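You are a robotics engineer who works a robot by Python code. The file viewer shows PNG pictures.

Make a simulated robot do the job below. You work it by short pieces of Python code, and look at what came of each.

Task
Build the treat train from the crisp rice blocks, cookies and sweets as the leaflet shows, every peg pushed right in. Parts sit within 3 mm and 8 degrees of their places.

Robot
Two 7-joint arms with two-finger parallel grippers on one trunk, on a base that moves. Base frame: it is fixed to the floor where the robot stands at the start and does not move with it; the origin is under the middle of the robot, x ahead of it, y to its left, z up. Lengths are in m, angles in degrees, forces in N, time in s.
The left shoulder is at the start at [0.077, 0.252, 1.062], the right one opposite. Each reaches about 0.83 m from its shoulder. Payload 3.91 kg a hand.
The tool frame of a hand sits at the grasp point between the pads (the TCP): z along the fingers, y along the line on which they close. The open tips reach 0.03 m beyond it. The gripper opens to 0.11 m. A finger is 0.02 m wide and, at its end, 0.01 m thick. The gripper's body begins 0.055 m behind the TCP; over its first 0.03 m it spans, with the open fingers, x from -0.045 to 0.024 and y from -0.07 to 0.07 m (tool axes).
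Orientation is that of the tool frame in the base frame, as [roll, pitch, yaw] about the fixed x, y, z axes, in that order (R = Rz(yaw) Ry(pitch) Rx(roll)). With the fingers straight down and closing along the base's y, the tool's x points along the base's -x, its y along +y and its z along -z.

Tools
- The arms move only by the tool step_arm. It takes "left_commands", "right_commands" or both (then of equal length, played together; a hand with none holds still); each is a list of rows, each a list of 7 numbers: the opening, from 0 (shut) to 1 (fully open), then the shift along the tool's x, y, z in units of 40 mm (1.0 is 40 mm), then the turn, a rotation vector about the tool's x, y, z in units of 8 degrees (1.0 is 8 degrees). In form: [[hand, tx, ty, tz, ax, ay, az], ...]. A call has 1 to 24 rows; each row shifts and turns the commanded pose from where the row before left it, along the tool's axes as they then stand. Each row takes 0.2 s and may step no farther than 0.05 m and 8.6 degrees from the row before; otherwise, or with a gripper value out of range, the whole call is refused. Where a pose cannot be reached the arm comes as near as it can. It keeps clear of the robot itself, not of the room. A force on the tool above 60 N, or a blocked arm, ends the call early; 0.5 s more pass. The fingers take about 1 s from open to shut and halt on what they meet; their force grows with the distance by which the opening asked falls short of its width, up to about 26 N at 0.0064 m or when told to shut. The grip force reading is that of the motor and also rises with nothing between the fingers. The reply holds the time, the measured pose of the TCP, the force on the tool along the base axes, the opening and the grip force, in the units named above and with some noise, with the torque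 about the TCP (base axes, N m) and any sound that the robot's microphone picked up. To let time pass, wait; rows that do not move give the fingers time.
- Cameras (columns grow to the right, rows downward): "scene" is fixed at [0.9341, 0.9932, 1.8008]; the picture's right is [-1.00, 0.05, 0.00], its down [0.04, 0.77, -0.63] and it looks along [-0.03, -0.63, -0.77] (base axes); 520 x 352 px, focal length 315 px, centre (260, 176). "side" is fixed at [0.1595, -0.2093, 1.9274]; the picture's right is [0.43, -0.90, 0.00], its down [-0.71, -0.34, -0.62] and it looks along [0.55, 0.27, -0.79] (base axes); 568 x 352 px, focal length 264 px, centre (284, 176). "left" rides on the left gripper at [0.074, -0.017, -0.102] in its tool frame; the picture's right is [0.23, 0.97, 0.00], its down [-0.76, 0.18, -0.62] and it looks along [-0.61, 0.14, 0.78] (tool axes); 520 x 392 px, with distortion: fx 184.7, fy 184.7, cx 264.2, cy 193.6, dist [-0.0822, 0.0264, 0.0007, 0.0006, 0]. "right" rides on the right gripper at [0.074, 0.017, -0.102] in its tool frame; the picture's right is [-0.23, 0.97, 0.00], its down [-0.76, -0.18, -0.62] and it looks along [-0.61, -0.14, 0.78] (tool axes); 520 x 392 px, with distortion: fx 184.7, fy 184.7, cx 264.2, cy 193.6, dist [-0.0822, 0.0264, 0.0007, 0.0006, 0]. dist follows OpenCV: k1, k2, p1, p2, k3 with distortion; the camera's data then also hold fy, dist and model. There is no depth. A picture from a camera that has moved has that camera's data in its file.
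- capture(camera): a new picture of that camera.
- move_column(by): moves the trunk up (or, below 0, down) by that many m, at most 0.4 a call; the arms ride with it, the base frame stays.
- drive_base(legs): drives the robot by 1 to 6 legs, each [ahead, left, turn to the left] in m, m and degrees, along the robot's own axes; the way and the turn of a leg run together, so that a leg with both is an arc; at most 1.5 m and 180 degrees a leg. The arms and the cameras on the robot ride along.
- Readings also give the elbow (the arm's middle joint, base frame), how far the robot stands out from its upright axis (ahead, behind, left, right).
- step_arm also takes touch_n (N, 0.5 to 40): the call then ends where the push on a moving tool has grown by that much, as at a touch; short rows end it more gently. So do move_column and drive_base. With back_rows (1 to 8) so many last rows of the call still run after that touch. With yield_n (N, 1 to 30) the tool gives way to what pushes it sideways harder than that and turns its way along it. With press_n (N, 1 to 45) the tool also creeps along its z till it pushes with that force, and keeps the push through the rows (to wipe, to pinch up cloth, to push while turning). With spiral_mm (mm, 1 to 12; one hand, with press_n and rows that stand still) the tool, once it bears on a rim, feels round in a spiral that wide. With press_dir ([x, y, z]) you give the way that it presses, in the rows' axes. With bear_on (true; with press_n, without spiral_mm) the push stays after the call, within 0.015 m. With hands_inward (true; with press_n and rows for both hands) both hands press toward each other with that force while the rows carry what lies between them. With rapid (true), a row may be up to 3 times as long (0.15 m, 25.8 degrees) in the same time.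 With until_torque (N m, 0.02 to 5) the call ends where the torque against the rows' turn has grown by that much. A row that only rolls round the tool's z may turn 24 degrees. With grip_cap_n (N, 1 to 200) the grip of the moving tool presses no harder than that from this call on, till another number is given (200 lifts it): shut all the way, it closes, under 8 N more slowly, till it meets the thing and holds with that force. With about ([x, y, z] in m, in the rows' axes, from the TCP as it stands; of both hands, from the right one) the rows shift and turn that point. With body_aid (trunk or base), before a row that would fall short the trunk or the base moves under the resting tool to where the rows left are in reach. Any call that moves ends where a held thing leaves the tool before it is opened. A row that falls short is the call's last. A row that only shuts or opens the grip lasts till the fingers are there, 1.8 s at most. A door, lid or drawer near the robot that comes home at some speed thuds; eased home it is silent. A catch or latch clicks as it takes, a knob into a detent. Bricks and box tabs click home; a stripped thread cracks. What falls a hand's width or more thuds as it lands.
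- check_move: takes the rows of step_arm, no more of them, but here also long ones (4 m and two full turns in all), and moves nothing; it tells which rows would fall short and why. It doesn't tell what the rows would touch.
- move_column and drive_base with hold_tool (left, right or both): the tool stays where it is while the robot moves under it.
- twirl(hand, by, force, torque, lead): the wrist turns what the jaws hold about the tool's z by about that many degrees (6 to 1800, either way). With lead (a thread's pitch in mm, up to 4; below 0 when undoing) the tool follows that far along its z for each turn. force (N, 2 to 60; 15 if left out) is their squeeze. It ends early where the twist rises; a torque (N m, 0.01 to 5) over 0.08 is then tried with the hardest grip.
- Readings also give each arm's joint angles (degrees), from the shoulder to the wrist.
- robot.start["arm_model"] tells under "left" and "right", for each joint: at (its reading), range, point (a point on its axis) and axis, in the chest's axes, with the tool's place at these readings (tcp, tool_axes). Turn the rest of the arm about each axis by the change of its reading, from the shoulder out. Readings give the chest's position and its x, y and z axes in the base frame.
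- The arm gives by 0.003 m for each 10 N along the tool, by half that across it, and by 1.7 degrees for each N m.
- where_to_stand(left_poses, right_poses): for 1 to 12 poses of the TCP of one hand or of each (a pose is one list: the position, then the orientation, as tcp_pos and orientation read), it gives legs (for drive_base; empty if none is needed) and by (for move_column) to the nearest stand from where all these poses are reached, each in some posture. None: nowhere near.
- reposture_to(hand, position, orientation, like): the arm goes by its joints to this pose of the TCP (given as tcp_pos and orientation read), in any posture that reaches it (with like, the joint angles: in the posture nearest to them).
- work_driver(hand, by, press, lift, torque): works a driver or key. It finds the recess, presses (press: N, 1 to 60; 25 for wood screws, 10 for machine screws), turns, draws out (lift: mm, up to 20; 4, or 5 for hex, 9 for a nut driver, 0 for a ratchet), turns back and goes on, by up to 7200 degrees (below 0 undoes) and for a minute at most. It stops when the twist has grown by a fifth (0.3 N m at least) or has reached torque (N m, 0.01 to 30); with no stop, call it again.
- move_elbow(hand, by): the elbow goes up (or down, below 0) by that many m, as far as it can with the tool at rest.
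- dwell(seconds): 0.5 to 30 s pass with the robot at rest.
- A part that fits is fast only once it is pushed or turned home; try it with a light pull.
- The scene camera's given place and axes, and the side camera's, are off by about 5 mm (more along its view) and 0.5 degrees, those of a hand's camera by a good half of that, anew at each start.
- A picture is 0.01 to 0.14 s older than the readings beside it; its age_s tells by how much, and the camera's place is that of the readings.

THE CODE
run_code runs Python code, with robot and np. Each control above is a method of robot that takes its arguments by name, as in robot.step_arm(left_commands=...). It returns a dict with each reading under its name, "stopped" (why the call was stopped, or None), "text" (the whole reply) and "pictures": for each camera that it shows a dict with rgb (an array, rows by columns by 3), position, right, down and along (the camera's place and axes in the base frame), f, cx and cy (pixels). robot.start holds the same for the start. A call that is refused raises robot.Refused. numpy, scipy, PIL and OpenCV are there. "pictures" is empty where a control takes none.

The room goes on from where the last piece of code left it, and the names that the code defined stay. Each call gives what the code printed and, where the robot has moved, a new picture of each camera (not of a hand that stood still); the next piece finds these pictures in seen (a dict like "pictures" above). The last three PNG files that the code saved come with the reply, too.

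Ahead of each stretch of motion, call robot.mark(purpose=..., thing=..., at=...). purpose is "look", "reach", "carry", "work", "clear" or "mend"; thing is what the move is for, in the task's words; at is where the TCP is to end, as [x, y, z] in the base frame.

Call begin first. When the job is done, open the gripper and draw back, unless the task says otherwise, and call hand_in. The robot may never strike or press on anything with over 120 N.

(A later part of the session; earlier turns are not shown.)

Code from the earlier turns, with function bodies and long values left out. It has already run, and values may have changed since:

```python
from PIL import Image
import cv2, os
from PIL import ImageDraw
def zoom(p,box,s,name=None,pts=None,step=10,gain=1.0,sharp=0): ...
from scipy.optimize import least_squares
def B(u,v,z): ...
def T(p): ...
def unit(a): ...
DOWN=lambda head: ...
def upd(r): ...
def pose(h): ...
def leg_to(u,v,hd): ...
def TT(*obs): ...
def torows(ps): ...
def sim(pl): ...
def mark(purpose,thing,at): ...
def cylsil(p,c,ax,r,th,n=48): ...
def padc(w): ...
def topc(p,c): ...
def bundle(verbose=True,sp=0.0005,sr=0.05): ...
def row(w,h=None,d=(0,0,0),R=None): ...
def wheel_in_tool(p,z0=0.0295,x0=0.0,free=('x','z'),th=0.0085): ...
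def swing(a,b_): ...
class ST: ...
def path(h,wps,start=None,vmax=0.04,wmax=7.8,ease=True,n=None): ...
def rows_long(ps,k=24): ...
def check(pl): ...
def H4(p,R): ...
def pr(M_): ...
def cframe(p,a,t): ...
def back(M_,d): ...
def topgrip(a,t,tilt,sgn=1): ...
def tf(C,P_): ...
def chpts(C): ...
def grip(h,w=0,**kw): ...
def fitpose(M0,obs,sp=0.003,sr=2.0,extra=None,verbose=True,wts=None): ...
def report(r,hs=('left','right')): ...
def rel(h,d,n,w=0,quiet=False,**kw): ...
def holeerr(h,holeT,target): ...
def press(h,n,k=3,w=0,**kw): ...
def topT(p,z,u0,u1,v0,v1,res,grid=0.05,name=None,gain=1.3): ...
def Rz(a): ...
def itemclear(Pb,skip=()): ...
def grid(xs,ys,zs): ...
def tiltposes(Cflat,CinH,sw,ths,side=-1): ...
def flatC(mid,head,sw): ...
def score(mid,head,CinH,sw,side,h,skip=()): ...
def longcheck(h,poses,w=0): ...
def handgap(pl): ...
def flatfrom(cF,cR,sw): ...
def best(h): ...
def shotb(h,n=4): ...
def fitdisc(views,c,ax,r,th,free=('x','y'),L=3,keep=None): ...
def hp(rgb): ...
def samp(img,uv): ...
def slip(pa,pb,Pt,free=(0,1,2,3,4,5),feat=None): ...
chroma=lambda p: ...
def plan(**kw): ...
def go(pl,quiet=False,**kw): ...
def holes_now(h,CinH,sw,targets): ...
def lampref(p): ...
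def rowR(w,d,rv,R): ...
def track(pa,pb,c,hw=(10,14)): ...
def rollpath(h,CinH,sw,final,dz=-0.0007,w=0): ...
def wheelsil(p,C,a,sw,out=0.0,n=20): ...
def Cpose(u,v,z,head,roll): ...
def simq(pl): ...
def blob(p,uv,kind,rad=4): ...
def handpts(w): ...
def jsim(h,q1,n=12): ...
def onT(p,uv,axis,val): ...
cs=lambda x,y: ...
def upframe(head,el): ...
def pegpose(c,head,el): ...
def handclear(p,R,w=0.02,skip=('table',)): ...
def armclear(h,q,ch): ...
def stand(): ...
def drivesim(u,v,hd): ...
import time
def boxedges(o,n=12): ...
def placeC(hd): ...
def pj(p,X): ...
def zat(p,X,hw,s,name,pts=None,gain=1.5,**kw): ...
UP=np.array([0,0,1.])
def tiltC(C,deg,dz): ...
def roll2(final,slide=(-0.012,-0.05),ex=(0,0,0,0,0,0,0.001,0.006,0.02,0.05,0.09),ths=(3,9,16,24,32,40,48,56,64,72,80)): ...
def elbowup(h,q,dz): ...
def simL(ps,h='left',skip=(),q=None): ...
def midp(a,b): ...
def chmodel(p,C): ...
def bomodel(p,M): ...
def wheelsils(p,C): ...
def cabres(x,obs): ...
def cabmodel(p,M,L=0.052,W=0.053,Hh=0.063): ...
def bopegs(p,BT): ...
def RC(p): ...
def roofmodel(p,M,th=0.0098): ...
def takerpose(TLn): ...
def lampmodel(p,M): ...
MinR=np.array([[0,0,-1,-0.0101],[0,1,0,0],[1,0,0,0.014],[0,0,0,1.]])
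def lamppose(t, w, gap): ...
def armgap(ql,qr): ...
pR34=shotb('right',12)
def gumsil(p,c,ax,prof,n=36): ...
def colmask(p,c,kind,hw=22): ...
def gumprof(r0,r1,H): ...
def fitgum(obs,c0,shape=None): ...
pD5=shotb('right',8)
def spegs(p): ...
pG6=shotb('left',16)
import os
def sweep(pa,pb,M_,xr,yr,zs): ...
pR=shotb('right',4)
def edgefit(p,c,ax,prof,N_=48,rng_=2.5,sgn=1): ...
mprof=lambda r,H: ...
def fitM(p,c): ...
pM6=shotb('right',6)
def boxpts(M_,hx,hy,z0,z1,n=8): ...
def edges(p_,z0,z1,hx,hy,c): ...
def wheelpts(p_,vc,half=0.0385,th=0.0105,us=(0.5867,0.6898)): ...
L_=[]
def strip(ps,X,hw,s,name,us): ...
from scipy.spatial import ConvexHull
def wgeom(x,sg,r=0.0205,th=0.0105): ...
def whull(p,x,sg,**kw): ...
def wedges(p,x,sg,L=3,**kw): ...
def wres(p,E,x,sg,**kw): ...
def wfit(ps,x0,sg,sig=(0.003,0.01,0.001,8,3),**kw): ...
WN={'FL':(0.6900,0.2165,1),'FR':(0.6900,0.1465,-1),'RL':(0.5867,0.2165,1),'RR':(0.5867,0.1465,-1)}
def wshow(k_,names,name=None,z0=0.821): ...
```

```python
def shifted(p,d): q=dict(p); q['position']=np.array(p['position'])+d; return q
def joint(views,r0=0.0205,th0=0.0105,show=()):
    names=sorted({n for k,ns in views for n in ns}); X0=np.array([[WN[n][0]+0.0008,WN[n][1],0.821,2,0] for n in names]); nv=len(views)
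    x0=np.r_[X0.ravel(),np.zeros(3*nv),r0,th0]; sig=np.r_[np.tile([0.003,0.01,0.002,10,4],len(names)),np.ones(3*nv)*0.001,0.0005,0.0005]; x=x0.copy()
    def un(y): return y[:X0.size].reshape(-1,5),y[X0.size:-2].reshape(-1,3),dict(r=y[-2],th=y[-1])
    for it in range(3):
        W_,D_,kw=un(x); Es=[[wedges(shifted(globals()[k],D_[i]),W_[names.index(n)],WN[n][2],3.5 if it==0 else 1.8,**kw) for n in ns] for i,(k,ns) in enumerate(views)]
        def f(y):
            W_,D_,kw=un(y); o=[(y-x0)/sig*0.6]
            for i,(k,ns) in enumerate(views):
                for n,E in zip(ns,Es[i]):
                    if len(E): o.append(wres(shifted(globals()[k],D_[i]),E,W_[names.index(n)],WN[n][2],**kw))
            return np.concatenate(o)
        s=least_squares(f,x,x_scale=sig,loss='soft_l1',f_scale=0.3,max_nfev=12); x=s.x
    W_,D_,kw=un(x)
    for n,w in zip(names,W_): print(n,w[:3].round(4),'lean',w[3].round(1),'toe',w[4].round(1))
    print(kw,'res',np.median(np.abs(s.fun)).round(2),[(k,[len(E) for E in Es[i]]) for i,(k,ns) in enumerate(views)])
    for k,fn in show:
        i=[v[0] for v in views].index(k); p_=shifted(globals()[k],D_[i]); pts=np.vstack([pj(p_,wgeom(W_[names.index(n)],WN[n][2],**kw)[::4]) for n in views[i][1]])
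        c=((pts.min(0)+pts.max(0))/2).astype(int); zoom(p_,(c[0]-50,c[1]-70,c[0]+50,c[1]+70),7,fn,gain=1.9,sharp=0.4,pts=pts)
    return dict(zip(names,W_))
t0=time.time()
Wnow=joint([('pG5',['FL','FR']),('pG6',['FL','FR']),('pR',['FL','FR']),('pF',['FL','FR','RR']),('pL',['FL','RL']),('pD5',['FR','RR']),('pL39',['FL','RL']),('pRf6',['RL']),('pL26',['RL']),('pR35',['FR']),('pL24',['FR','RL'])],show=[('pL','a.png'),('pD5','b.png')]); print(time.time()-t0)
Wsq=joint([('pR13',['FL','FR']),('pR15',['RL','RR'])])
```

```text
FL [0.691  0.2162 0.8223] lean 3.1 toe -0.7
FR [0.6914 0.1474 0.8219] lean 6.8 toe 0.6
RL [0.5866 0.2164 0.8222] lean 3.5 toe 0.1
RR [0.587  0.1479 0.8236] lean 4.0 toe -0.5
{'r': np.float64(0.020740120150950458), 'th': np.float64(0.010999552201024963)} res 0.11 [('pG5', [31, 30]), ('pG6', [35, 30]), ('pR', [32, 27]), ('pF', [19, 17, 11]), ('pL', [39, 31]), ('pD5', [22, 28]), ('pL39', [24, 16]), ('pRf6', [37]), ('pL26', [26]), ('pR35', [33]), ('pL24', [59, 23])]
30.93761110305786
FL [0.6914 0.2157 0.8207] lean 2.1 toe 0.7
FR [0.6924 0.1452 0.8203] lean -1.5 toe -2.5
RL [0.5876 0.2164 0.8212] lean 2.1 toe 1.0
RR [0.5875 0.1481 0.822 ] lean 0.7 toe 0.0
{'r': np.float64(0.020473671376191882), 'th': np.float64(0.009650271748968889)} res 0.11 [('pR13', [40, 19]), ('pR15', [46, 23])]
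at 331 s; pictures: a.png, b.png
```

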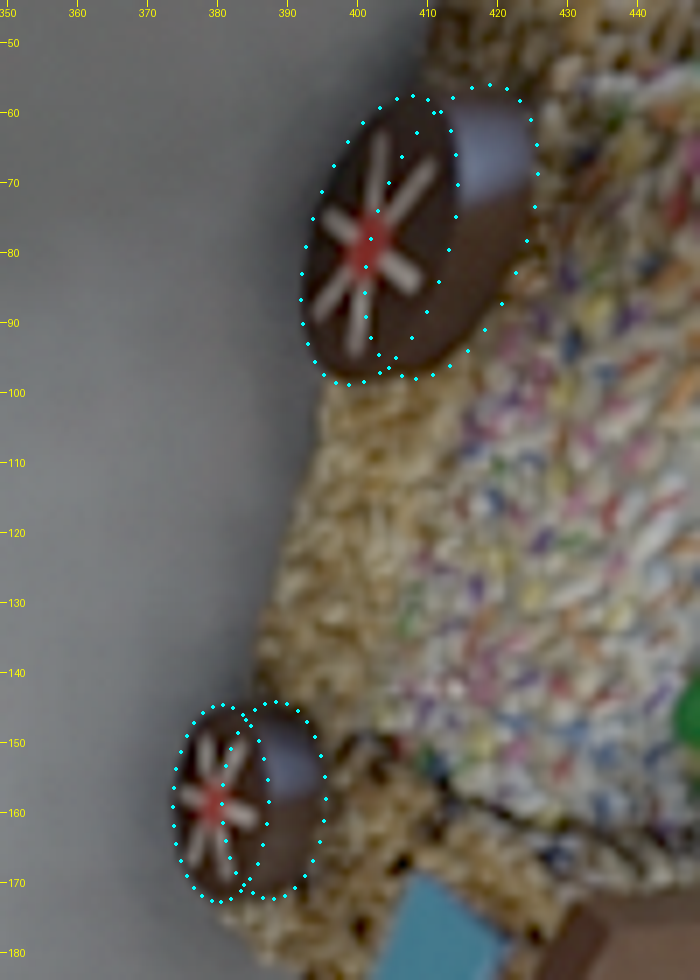

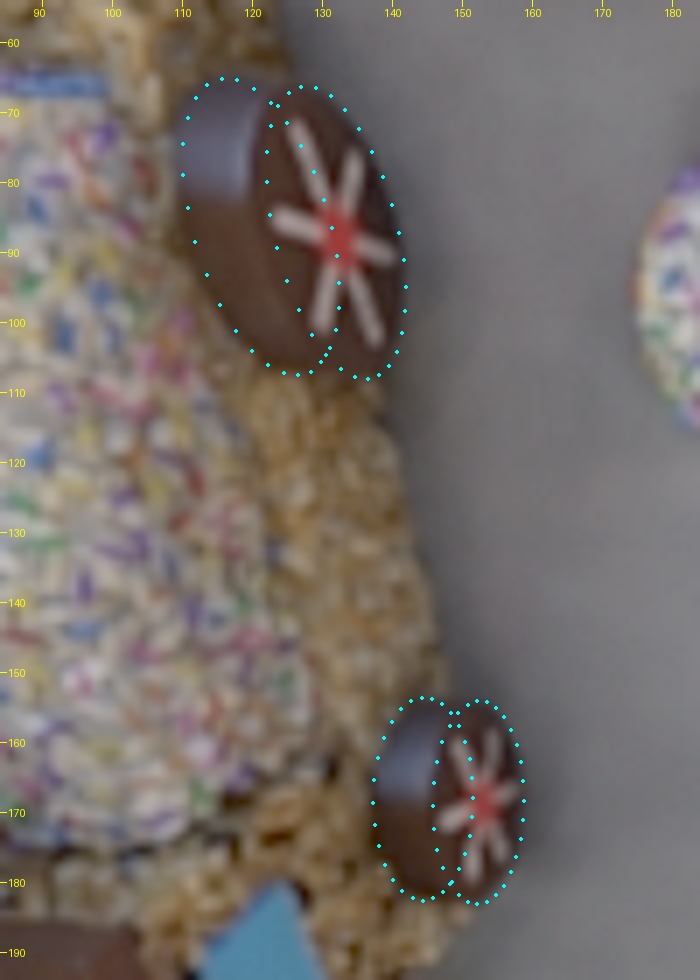

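```python
def lgeom(x):
    u_,v_,z_,pit,r,th=x; ax=unit(B(1,0,-np.tan(np.radians(pit)))); e1=unit(np.cross(ax,UP)); e2=np.cross(ax,e1); a=np.linspace(0,2*np.pi,72,endpoint=False); ring=r*(np.outer(np.cos(a),e1)+np.outer(np.sin(a),e2)); c=B(u_,v_,z_)
    return np.vstack([c+ring,c+ring+ax*th])
def ymask(p,hw=30):
    uv=pj(p,B(0.716,0.1815,0.859))[0].astype(int); x0,y0=max(uv[0]-hw,0),max(uv[1]-hw,0); a=p['rgb'][y0:uv[1]+hw,x0:uv[0]+hw].astype(np.float32); a=cv2.resize(a,None,fx=6,fy=6,interpolation=cv2.INTER_CUBIC)
    s=(a[...,1]-a[...,2])/(a[...,1]+a[...,2]+10)-1.0*np.abs(a[...,0]-a[...,1]*1.12)/(a[...,1]+10); s0=s[(uv[1]-y0)*6,(uv[0]-x0)*6]; m=cv2.morphologyEx((s>0.55*s0).astype(np.uint8),cv2.MORPH_OPEN,np.ones((15,15),np.uint8)); n,lab=cv2.connectedComponents(m); Y,X=np.nonzero(lab==lab[(uv[1]-y0)*6,(uv[0]-x0)*6]); return np.stack([(X+0.5)/6+x0,(Y+0.5)/6+y0],1)
an=np.linspace(0,2*np.pi,24,endpoint=False); N=np.stack([np.cos(an),np.sin(an)],1)
vs=[pR,pG6,pD5]; sup=[(N@ymask(p_).T).max(1) for p_ in vs]
s=least_squares(lambda x:np.concatenate([(N@pj(p_,lgeom(x)).T).max(1)-s_ for p_,s_ in zip(vs,sup)]),[0.7113,0.1815,0.859,0,0.0095,0.009],x_scale=[1e-3]*3+[3,1e-3,1e-3],loss='soft_l1',f_scale=0.4); print(s.x,np.abs(s.fun).mean())
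face=np.array([B(0.7113,0.1815+0.024*np.cos(t),0.8577+0.024*np.sin(t)) for t in np.linspace(0,np.pi,15)])
ims=[zat(p_,B(0.716,0.1815,0.859),36,9,None,gain=1.6,sharp=0.4,pts=np.vstack([pj(p_,lgeom(s.x)[::3]),pj(p_,face)])) for p_ in (pR,pG6,pR34,pM6)]
o=Image.new('RGB',(1296,1296)); [o.paste(im,(648*(i%2),648*(i//2))) for i,im in enumerate(ims)]; o.save('a.png'); print(MinR)
```

```text
[ 0.7132  0.1811  0.8591 -5.9197  0.0085  0.0079] 0.5393132082396659
[[ 0.      0.     -1.     -0.0101]
 [ 0.      1.      0.      0.    ]
 [ 1.      0.      0.      0.014 ]
 [ 0.      0.      0.      1.    ]]
at 331 s; pictures: a.png
```

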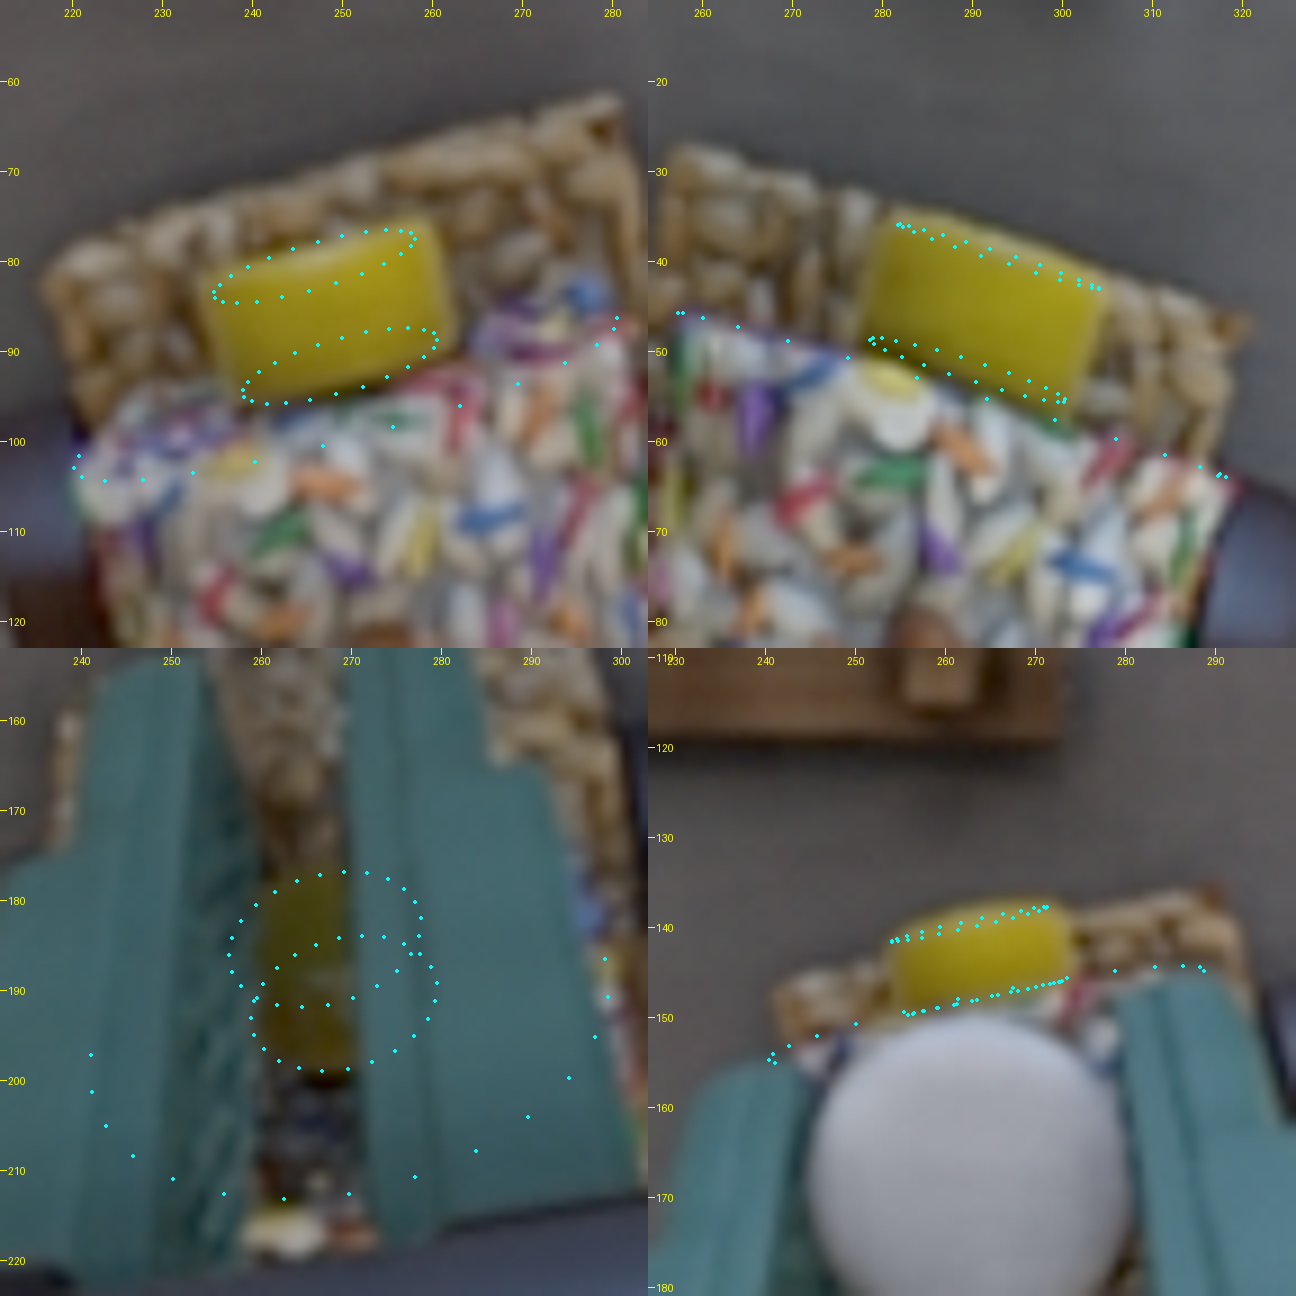

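```python
pl=plan(right=[(B(0.585,0.03,1.02),upframe(0,62),0.11)],left=[(B(0.625,0.40,1.02),DOWN(160),0.11)],vmax=0.03)
simL(pl['right'],'right'); simL(pl['left'],'left'); g=handgap(pl)
chk=robot.check_move(left_commands=torows(pl['left']),right_commands=torows(pl['right']))['text']; print(chk[:300])
if g>0.03 and 'every row is in reach' in chk:
    mark('clear','treat train',pl['right'][-1][0]); r=go(pl)
    pE=shotb('right',8); pEL=shotb('left',8)
    zat(pE,B(0.645,0.182,0.855),75,6,'a.png',gain=1.6,sharp=0.5); zat(pEL,B(0.645,0.182,0.855),75,6,'b.png',gain=1.7,sharp=0.5)
```

```text
[0.59  0.162 1.008] [ 0.5   0.   -0.87] [ 130.   18.  -91.  136. -106.   97.  118.] 0.0 [ 0.61 -0.12  1.2 ] (0.275, 'table', 'wrist') (0.0667, 'cabT') 
[0.589 0.141 1.01 ] [ 0.49  0.   -0.87] [ 130.   22.  -91.  139. -106.   97.  117.] 0.0 [ 0.61 -0.15  1.2 ] (0.278, 'table', 'wrist') (0.0686, 'cabT') 
[0.588 0.114 1.012] [ 0.49  0.   -0.87] [ 130.   28.  -91.  143. -105.   96.  115.] 0.0 [ 0.6  -0.18  1.2 ] (0.281, 'table', 'wrist') (0.0719, 'cabT') 
[0.587 0.087 1.015] [ 0.48  0.   -0.88] [ 125.   33.  -84.  144. -105.  101.  110.] 0.0057 [ 0.59 -0.2   1.17] (0.285, 'table', 'wrist') (0.0826, 'cabT') 
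[0.586 0.06  1.017] [ 0.48  0.   -0.88] [ 114.   37.  -73.  144. -104.  109.  102.] 0.0153 [ 0.58 -0.22  1.13] (0.249, 'table', 'elbow') (0.0999, 'cabT') 
[0.585 0.039 1.019] [ 0.47  0.   -0.88] [ 108.   39.  -65.  144. -104.  113.   97.] 0.0215 [ 0.57 -0.24  1.1 ] (0.223, 'table', 'elbow') (0.1159, 'cabT') 
[0.585 0.03  1.02 ] [ 0.47 -0.   -0.88] [ 105.   40.  -62.  144. -103.  115.   95.] 0.0236 [ 0.57 -0.24  1.09] (0.213, 'table', 'elbow') (0.123, 'cabT') 
[0.653 0.387 0.964] [ 0. -0. -1.] [110.  45. -78. 121. -91.  99.  54.] 0.0 [0.54 0.67 1.11] (0.196, 'leaflet', 'fore') (0.1521, 'bar') 
[0.649 0.389 0.972] [ 0. -0. -1.] [111.  46. -77. 122. -89. 100.  55.] 0.0 [0.54 0.67 1.11] (0.2, 'leaflet', 'fore') (0.156, 'cabT') 
[0.643 0.392 0.984] [ 0. -0. -1.] [112.  47. -76. 123. -88. 101.  55.] 0.0 [0.54 0.68 1.12] (0.207, 'leaflet', 'fore') (0.1601, 'cabT') 
[0.637 0.394 0.996] [ 0. -0. -1.] [113.  47. -75. 124. -86. 101.  56.] 0.0 [0.54 0.68 1.12] (0.213, 'leaflet', 'fore') (0.1651, 'cabT') 
[0.631 0.397 1.007] [ 0. -0. -1.] [114.  48. -74. 125. -84. 102.  57.] 0.0 [0.53 0.68 1.13] (0.219, 'strut', 'elbow') (0.171, 'cabT') 
[0.627 0.399 1.016] [ 0. -0. -1.] [115.  48. -73. 125. -82. 103.  57.] 0.0 [0.53 0.68 1.13] (0.222, 'strut', 'elbow') (0.1761, 'cabT') 
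[0.625 0.4   1.02 ] [-0.  0. -1.] [115.  48. -73. 126. -82. 103.  57.] 0.0 [0.53 0.68 1.13] (0.223, 'strut', 'elbow') (0.1783, 'cabT') 
hand gap 0.069 items (0.0673, 'cabT')
right hand would fall short: row 4, 5, 6, 7 (row 4: joint 4 at its end (1 is at the shoulder); short by 0.01 m and 0.0 degrees; the last pose is in reach with the trunk moved by 0.1 m; with body_aid the robot looks for a place from which the rows are in reach)
at 331 s; pictures: scene, side
```

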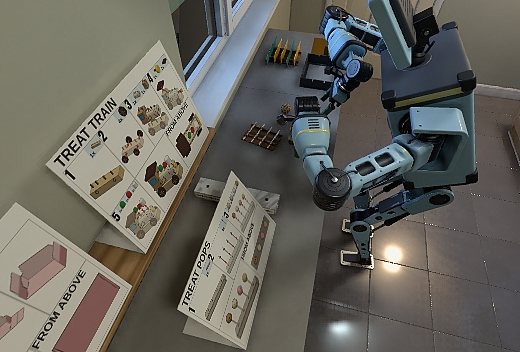

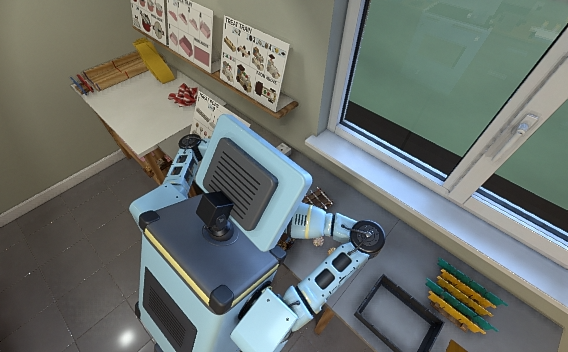

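```python
pl=plan(right=[(B(0.635,0.0,1.02),upframe(0,82),0.11)],left=[(B(0.625,0.40,1.02),DOWN(160),0.11)],vmax=0.03)
simL(pl['right'],'right'); g=handgap(pl)
chk=robot.check_move(left_commands=torows(pl['left']),right_commands=torows(pl['right']))['text']; print(chk[:300])
if g>0.03 and 'short' not in chk:
    mark('clear','treat train',pl['right'][-1][0]); r=go(pl)
    pE=shotb('right',8); pEL=shotb('left',8)
    zat(pE,B(0.645,0.182,0.855),75,6,'a.png',gain=1.6,sharp=0.5); zat(pEL,B(0.645,0.182,0.855),75,6,'b.png',gain=1.7,sharp=0.5)
```

```text
[0.592 0.162 1.007] [ 0.48  0.   -0.88] [ 130.   18.  -91.  135. -105.   97.  117.] 0.0 [ 0.61 -0.12  1.2 ] (0.276, 'table', 'wrist') (0.0665, 'cabT') 
[0.598 0.141 1.009] [ 0.44  0.   -0.9 ] [ 129.   23.  -90.  136. -103.   95.  113.] 0.0 [ 0.61 -0.15  1.2 ] (0.281, 'table', 'wrist') (0.0679, 'cabT') 
[0.605 0.113 1.011] [ 0.38  0.   -0.92] [ 129.   30.  -89.  137. -100.   94.  107.] 0.0 [ 0.59 -0.19  1.19] (0.286, 'table', 'wrist') (0.0707, 'cabT') 
[0.612 0.085 1.013] [ 0.33  0.   -0.95] [129.  36. -88. 136. -96.  93. 100.] 0.0 [ 0.58 -0.22  1.19] (0.291, 'table', 'wrist') (0.0817, 'cabT') 
[0.62  0.058 1.016] [ 0.27  0.   -0.96] [128.  42. -88. 135. -93.  92.  93.] 0.0 [ 0.56 -0.25  1.19] (0.296, 'table', 'wrist') (0.0998, 'cabT') 
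[0.627 0.03  1.018] [ 0.21  0.   -0.98] [128.  47. -87. 133. -89.  92.  86.] 0.0 [ 0.54 -0.27  1.18] (0.3, 'table', 'wrist') (0.1219, 'cabT') 
[0.633 0.009 1.019] [ 0.16  0.   -0.99] [128.  51. -87. 131. -86.  93.  81.] 0.0 [ 0.53 -0.29  1.18] (0.298, 'table', 'elbow') (0.1406, 'cabT') 
[0.635 0.    1.02 ] [ 0.14  0.   -0.99] [128.  52. -87. 130. -85.  93.  78.] 0.0 [ 0.52 -0.29  1.18] (0.297, 'table', 'elbow') (0.1473, 'ball') 
hand gap 0.069 items (0.0671, 'cabT')
every row is in reach
t 333.4 stopped: None
right T [0.6356 0.0012 1.0196] z [ 0.14  -0.004 -0.99 ] x [0.99  0.002 0.14 ] rd [ 0.2  0.6 -1.1] fk [ 0.3 -0.5 -0.5] w 0.1097 gf 0.0 F [-0.6 -0.2  0.6] M [-0.01 -0.01  0.  ] 
    q [125.5  51.7 -87.3 129.6 -87.   92.7  78.4] elb [ 0.521 -0.29   1.18 ] (0.268, 'table', 'body')
left T [0.6248 0.3993 1.019 ] z [-0.001 -0.002 -1.   ] x [ 0.938 -0.346 -0.001] rd [-0.1  0.1 -0.4] fk [ 0.5 -0.9  0.1] w 0.1101 gf 0.1 F [-0.1  0.2  0.7] M [-0.01  0.01 -0.04] 
    q [113.5  48.4 -73.8 125.4 -83.  102.5  56.8] elb [0.529 0.684 1.135] (0.227, 'strut', 'elbow')
    right err mm [ 0.8  1.3 -0.6] deg [-0.23 -0.05  0.09]
    left err mm [-0.  -1.  -0.7] deg [-0.09  0.07 -0.26]
at 333 s; pictures: scene, right, left, side, a.png, b.png
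```

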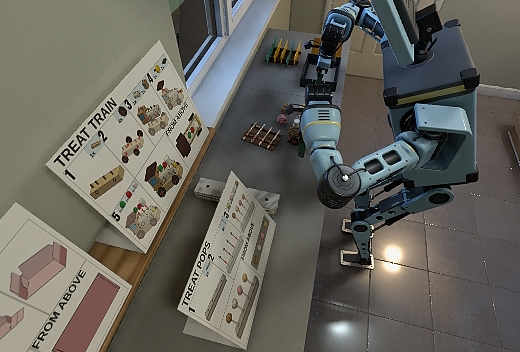

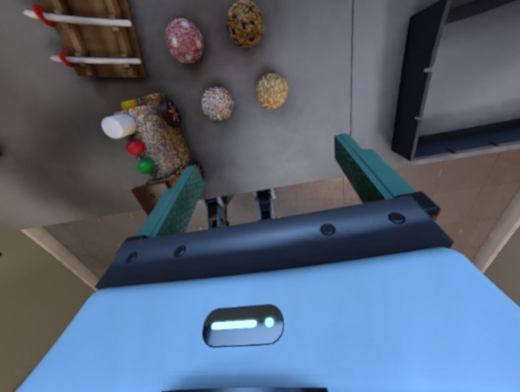

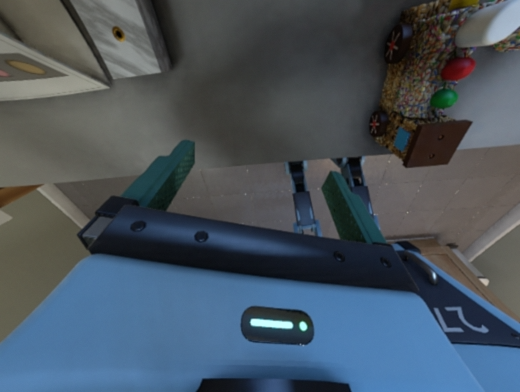

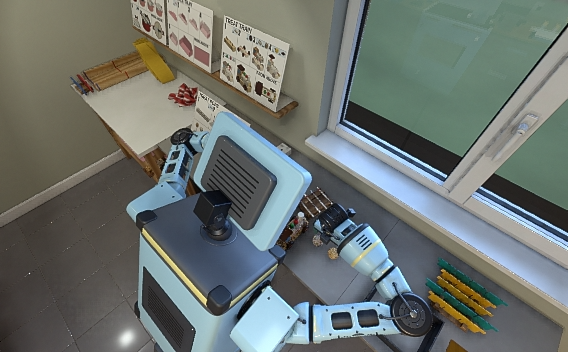

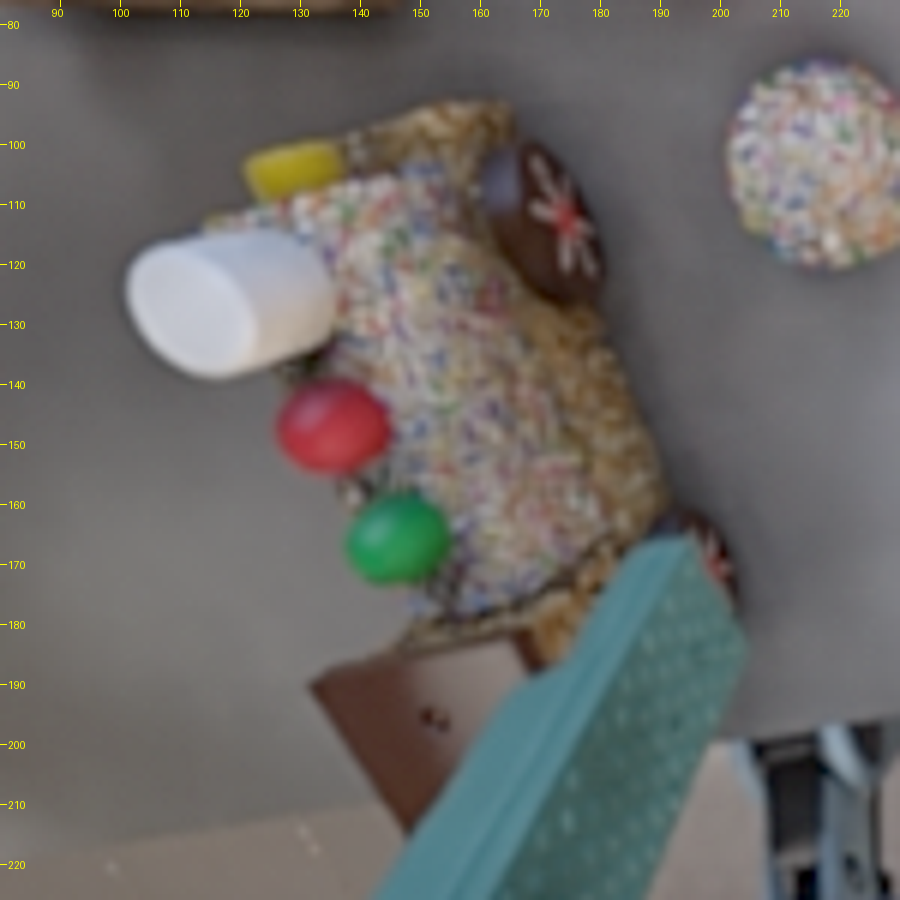

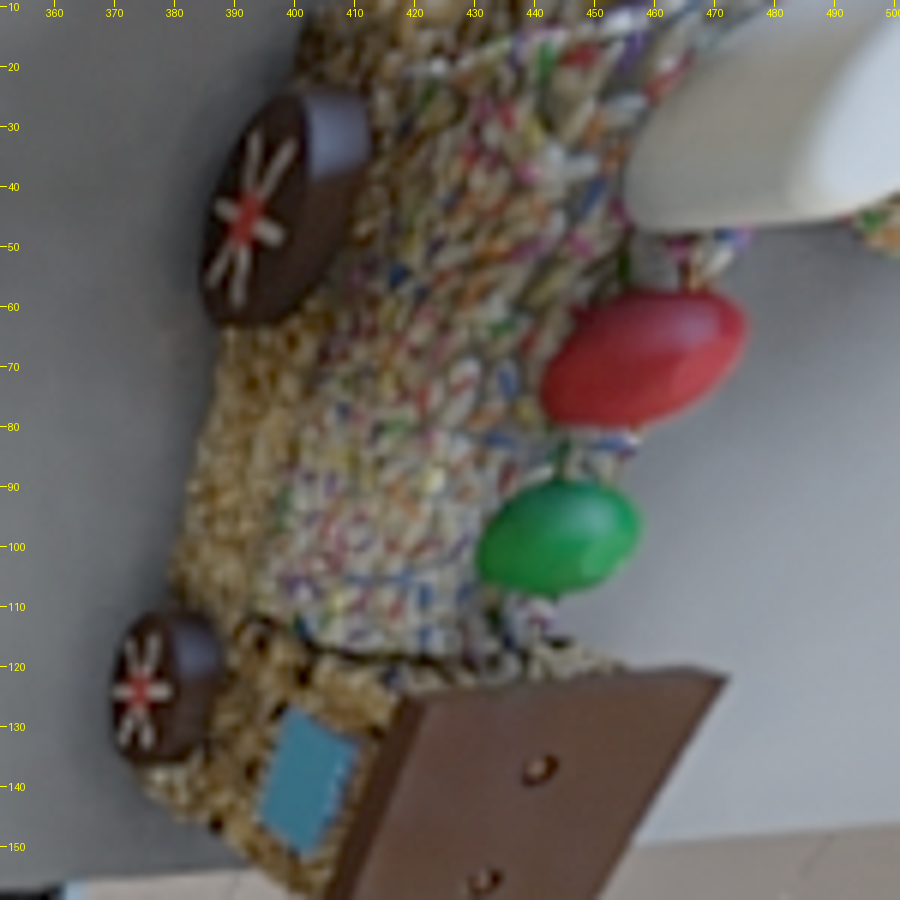

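Request:
hand_in()

```text
Handed in.
```

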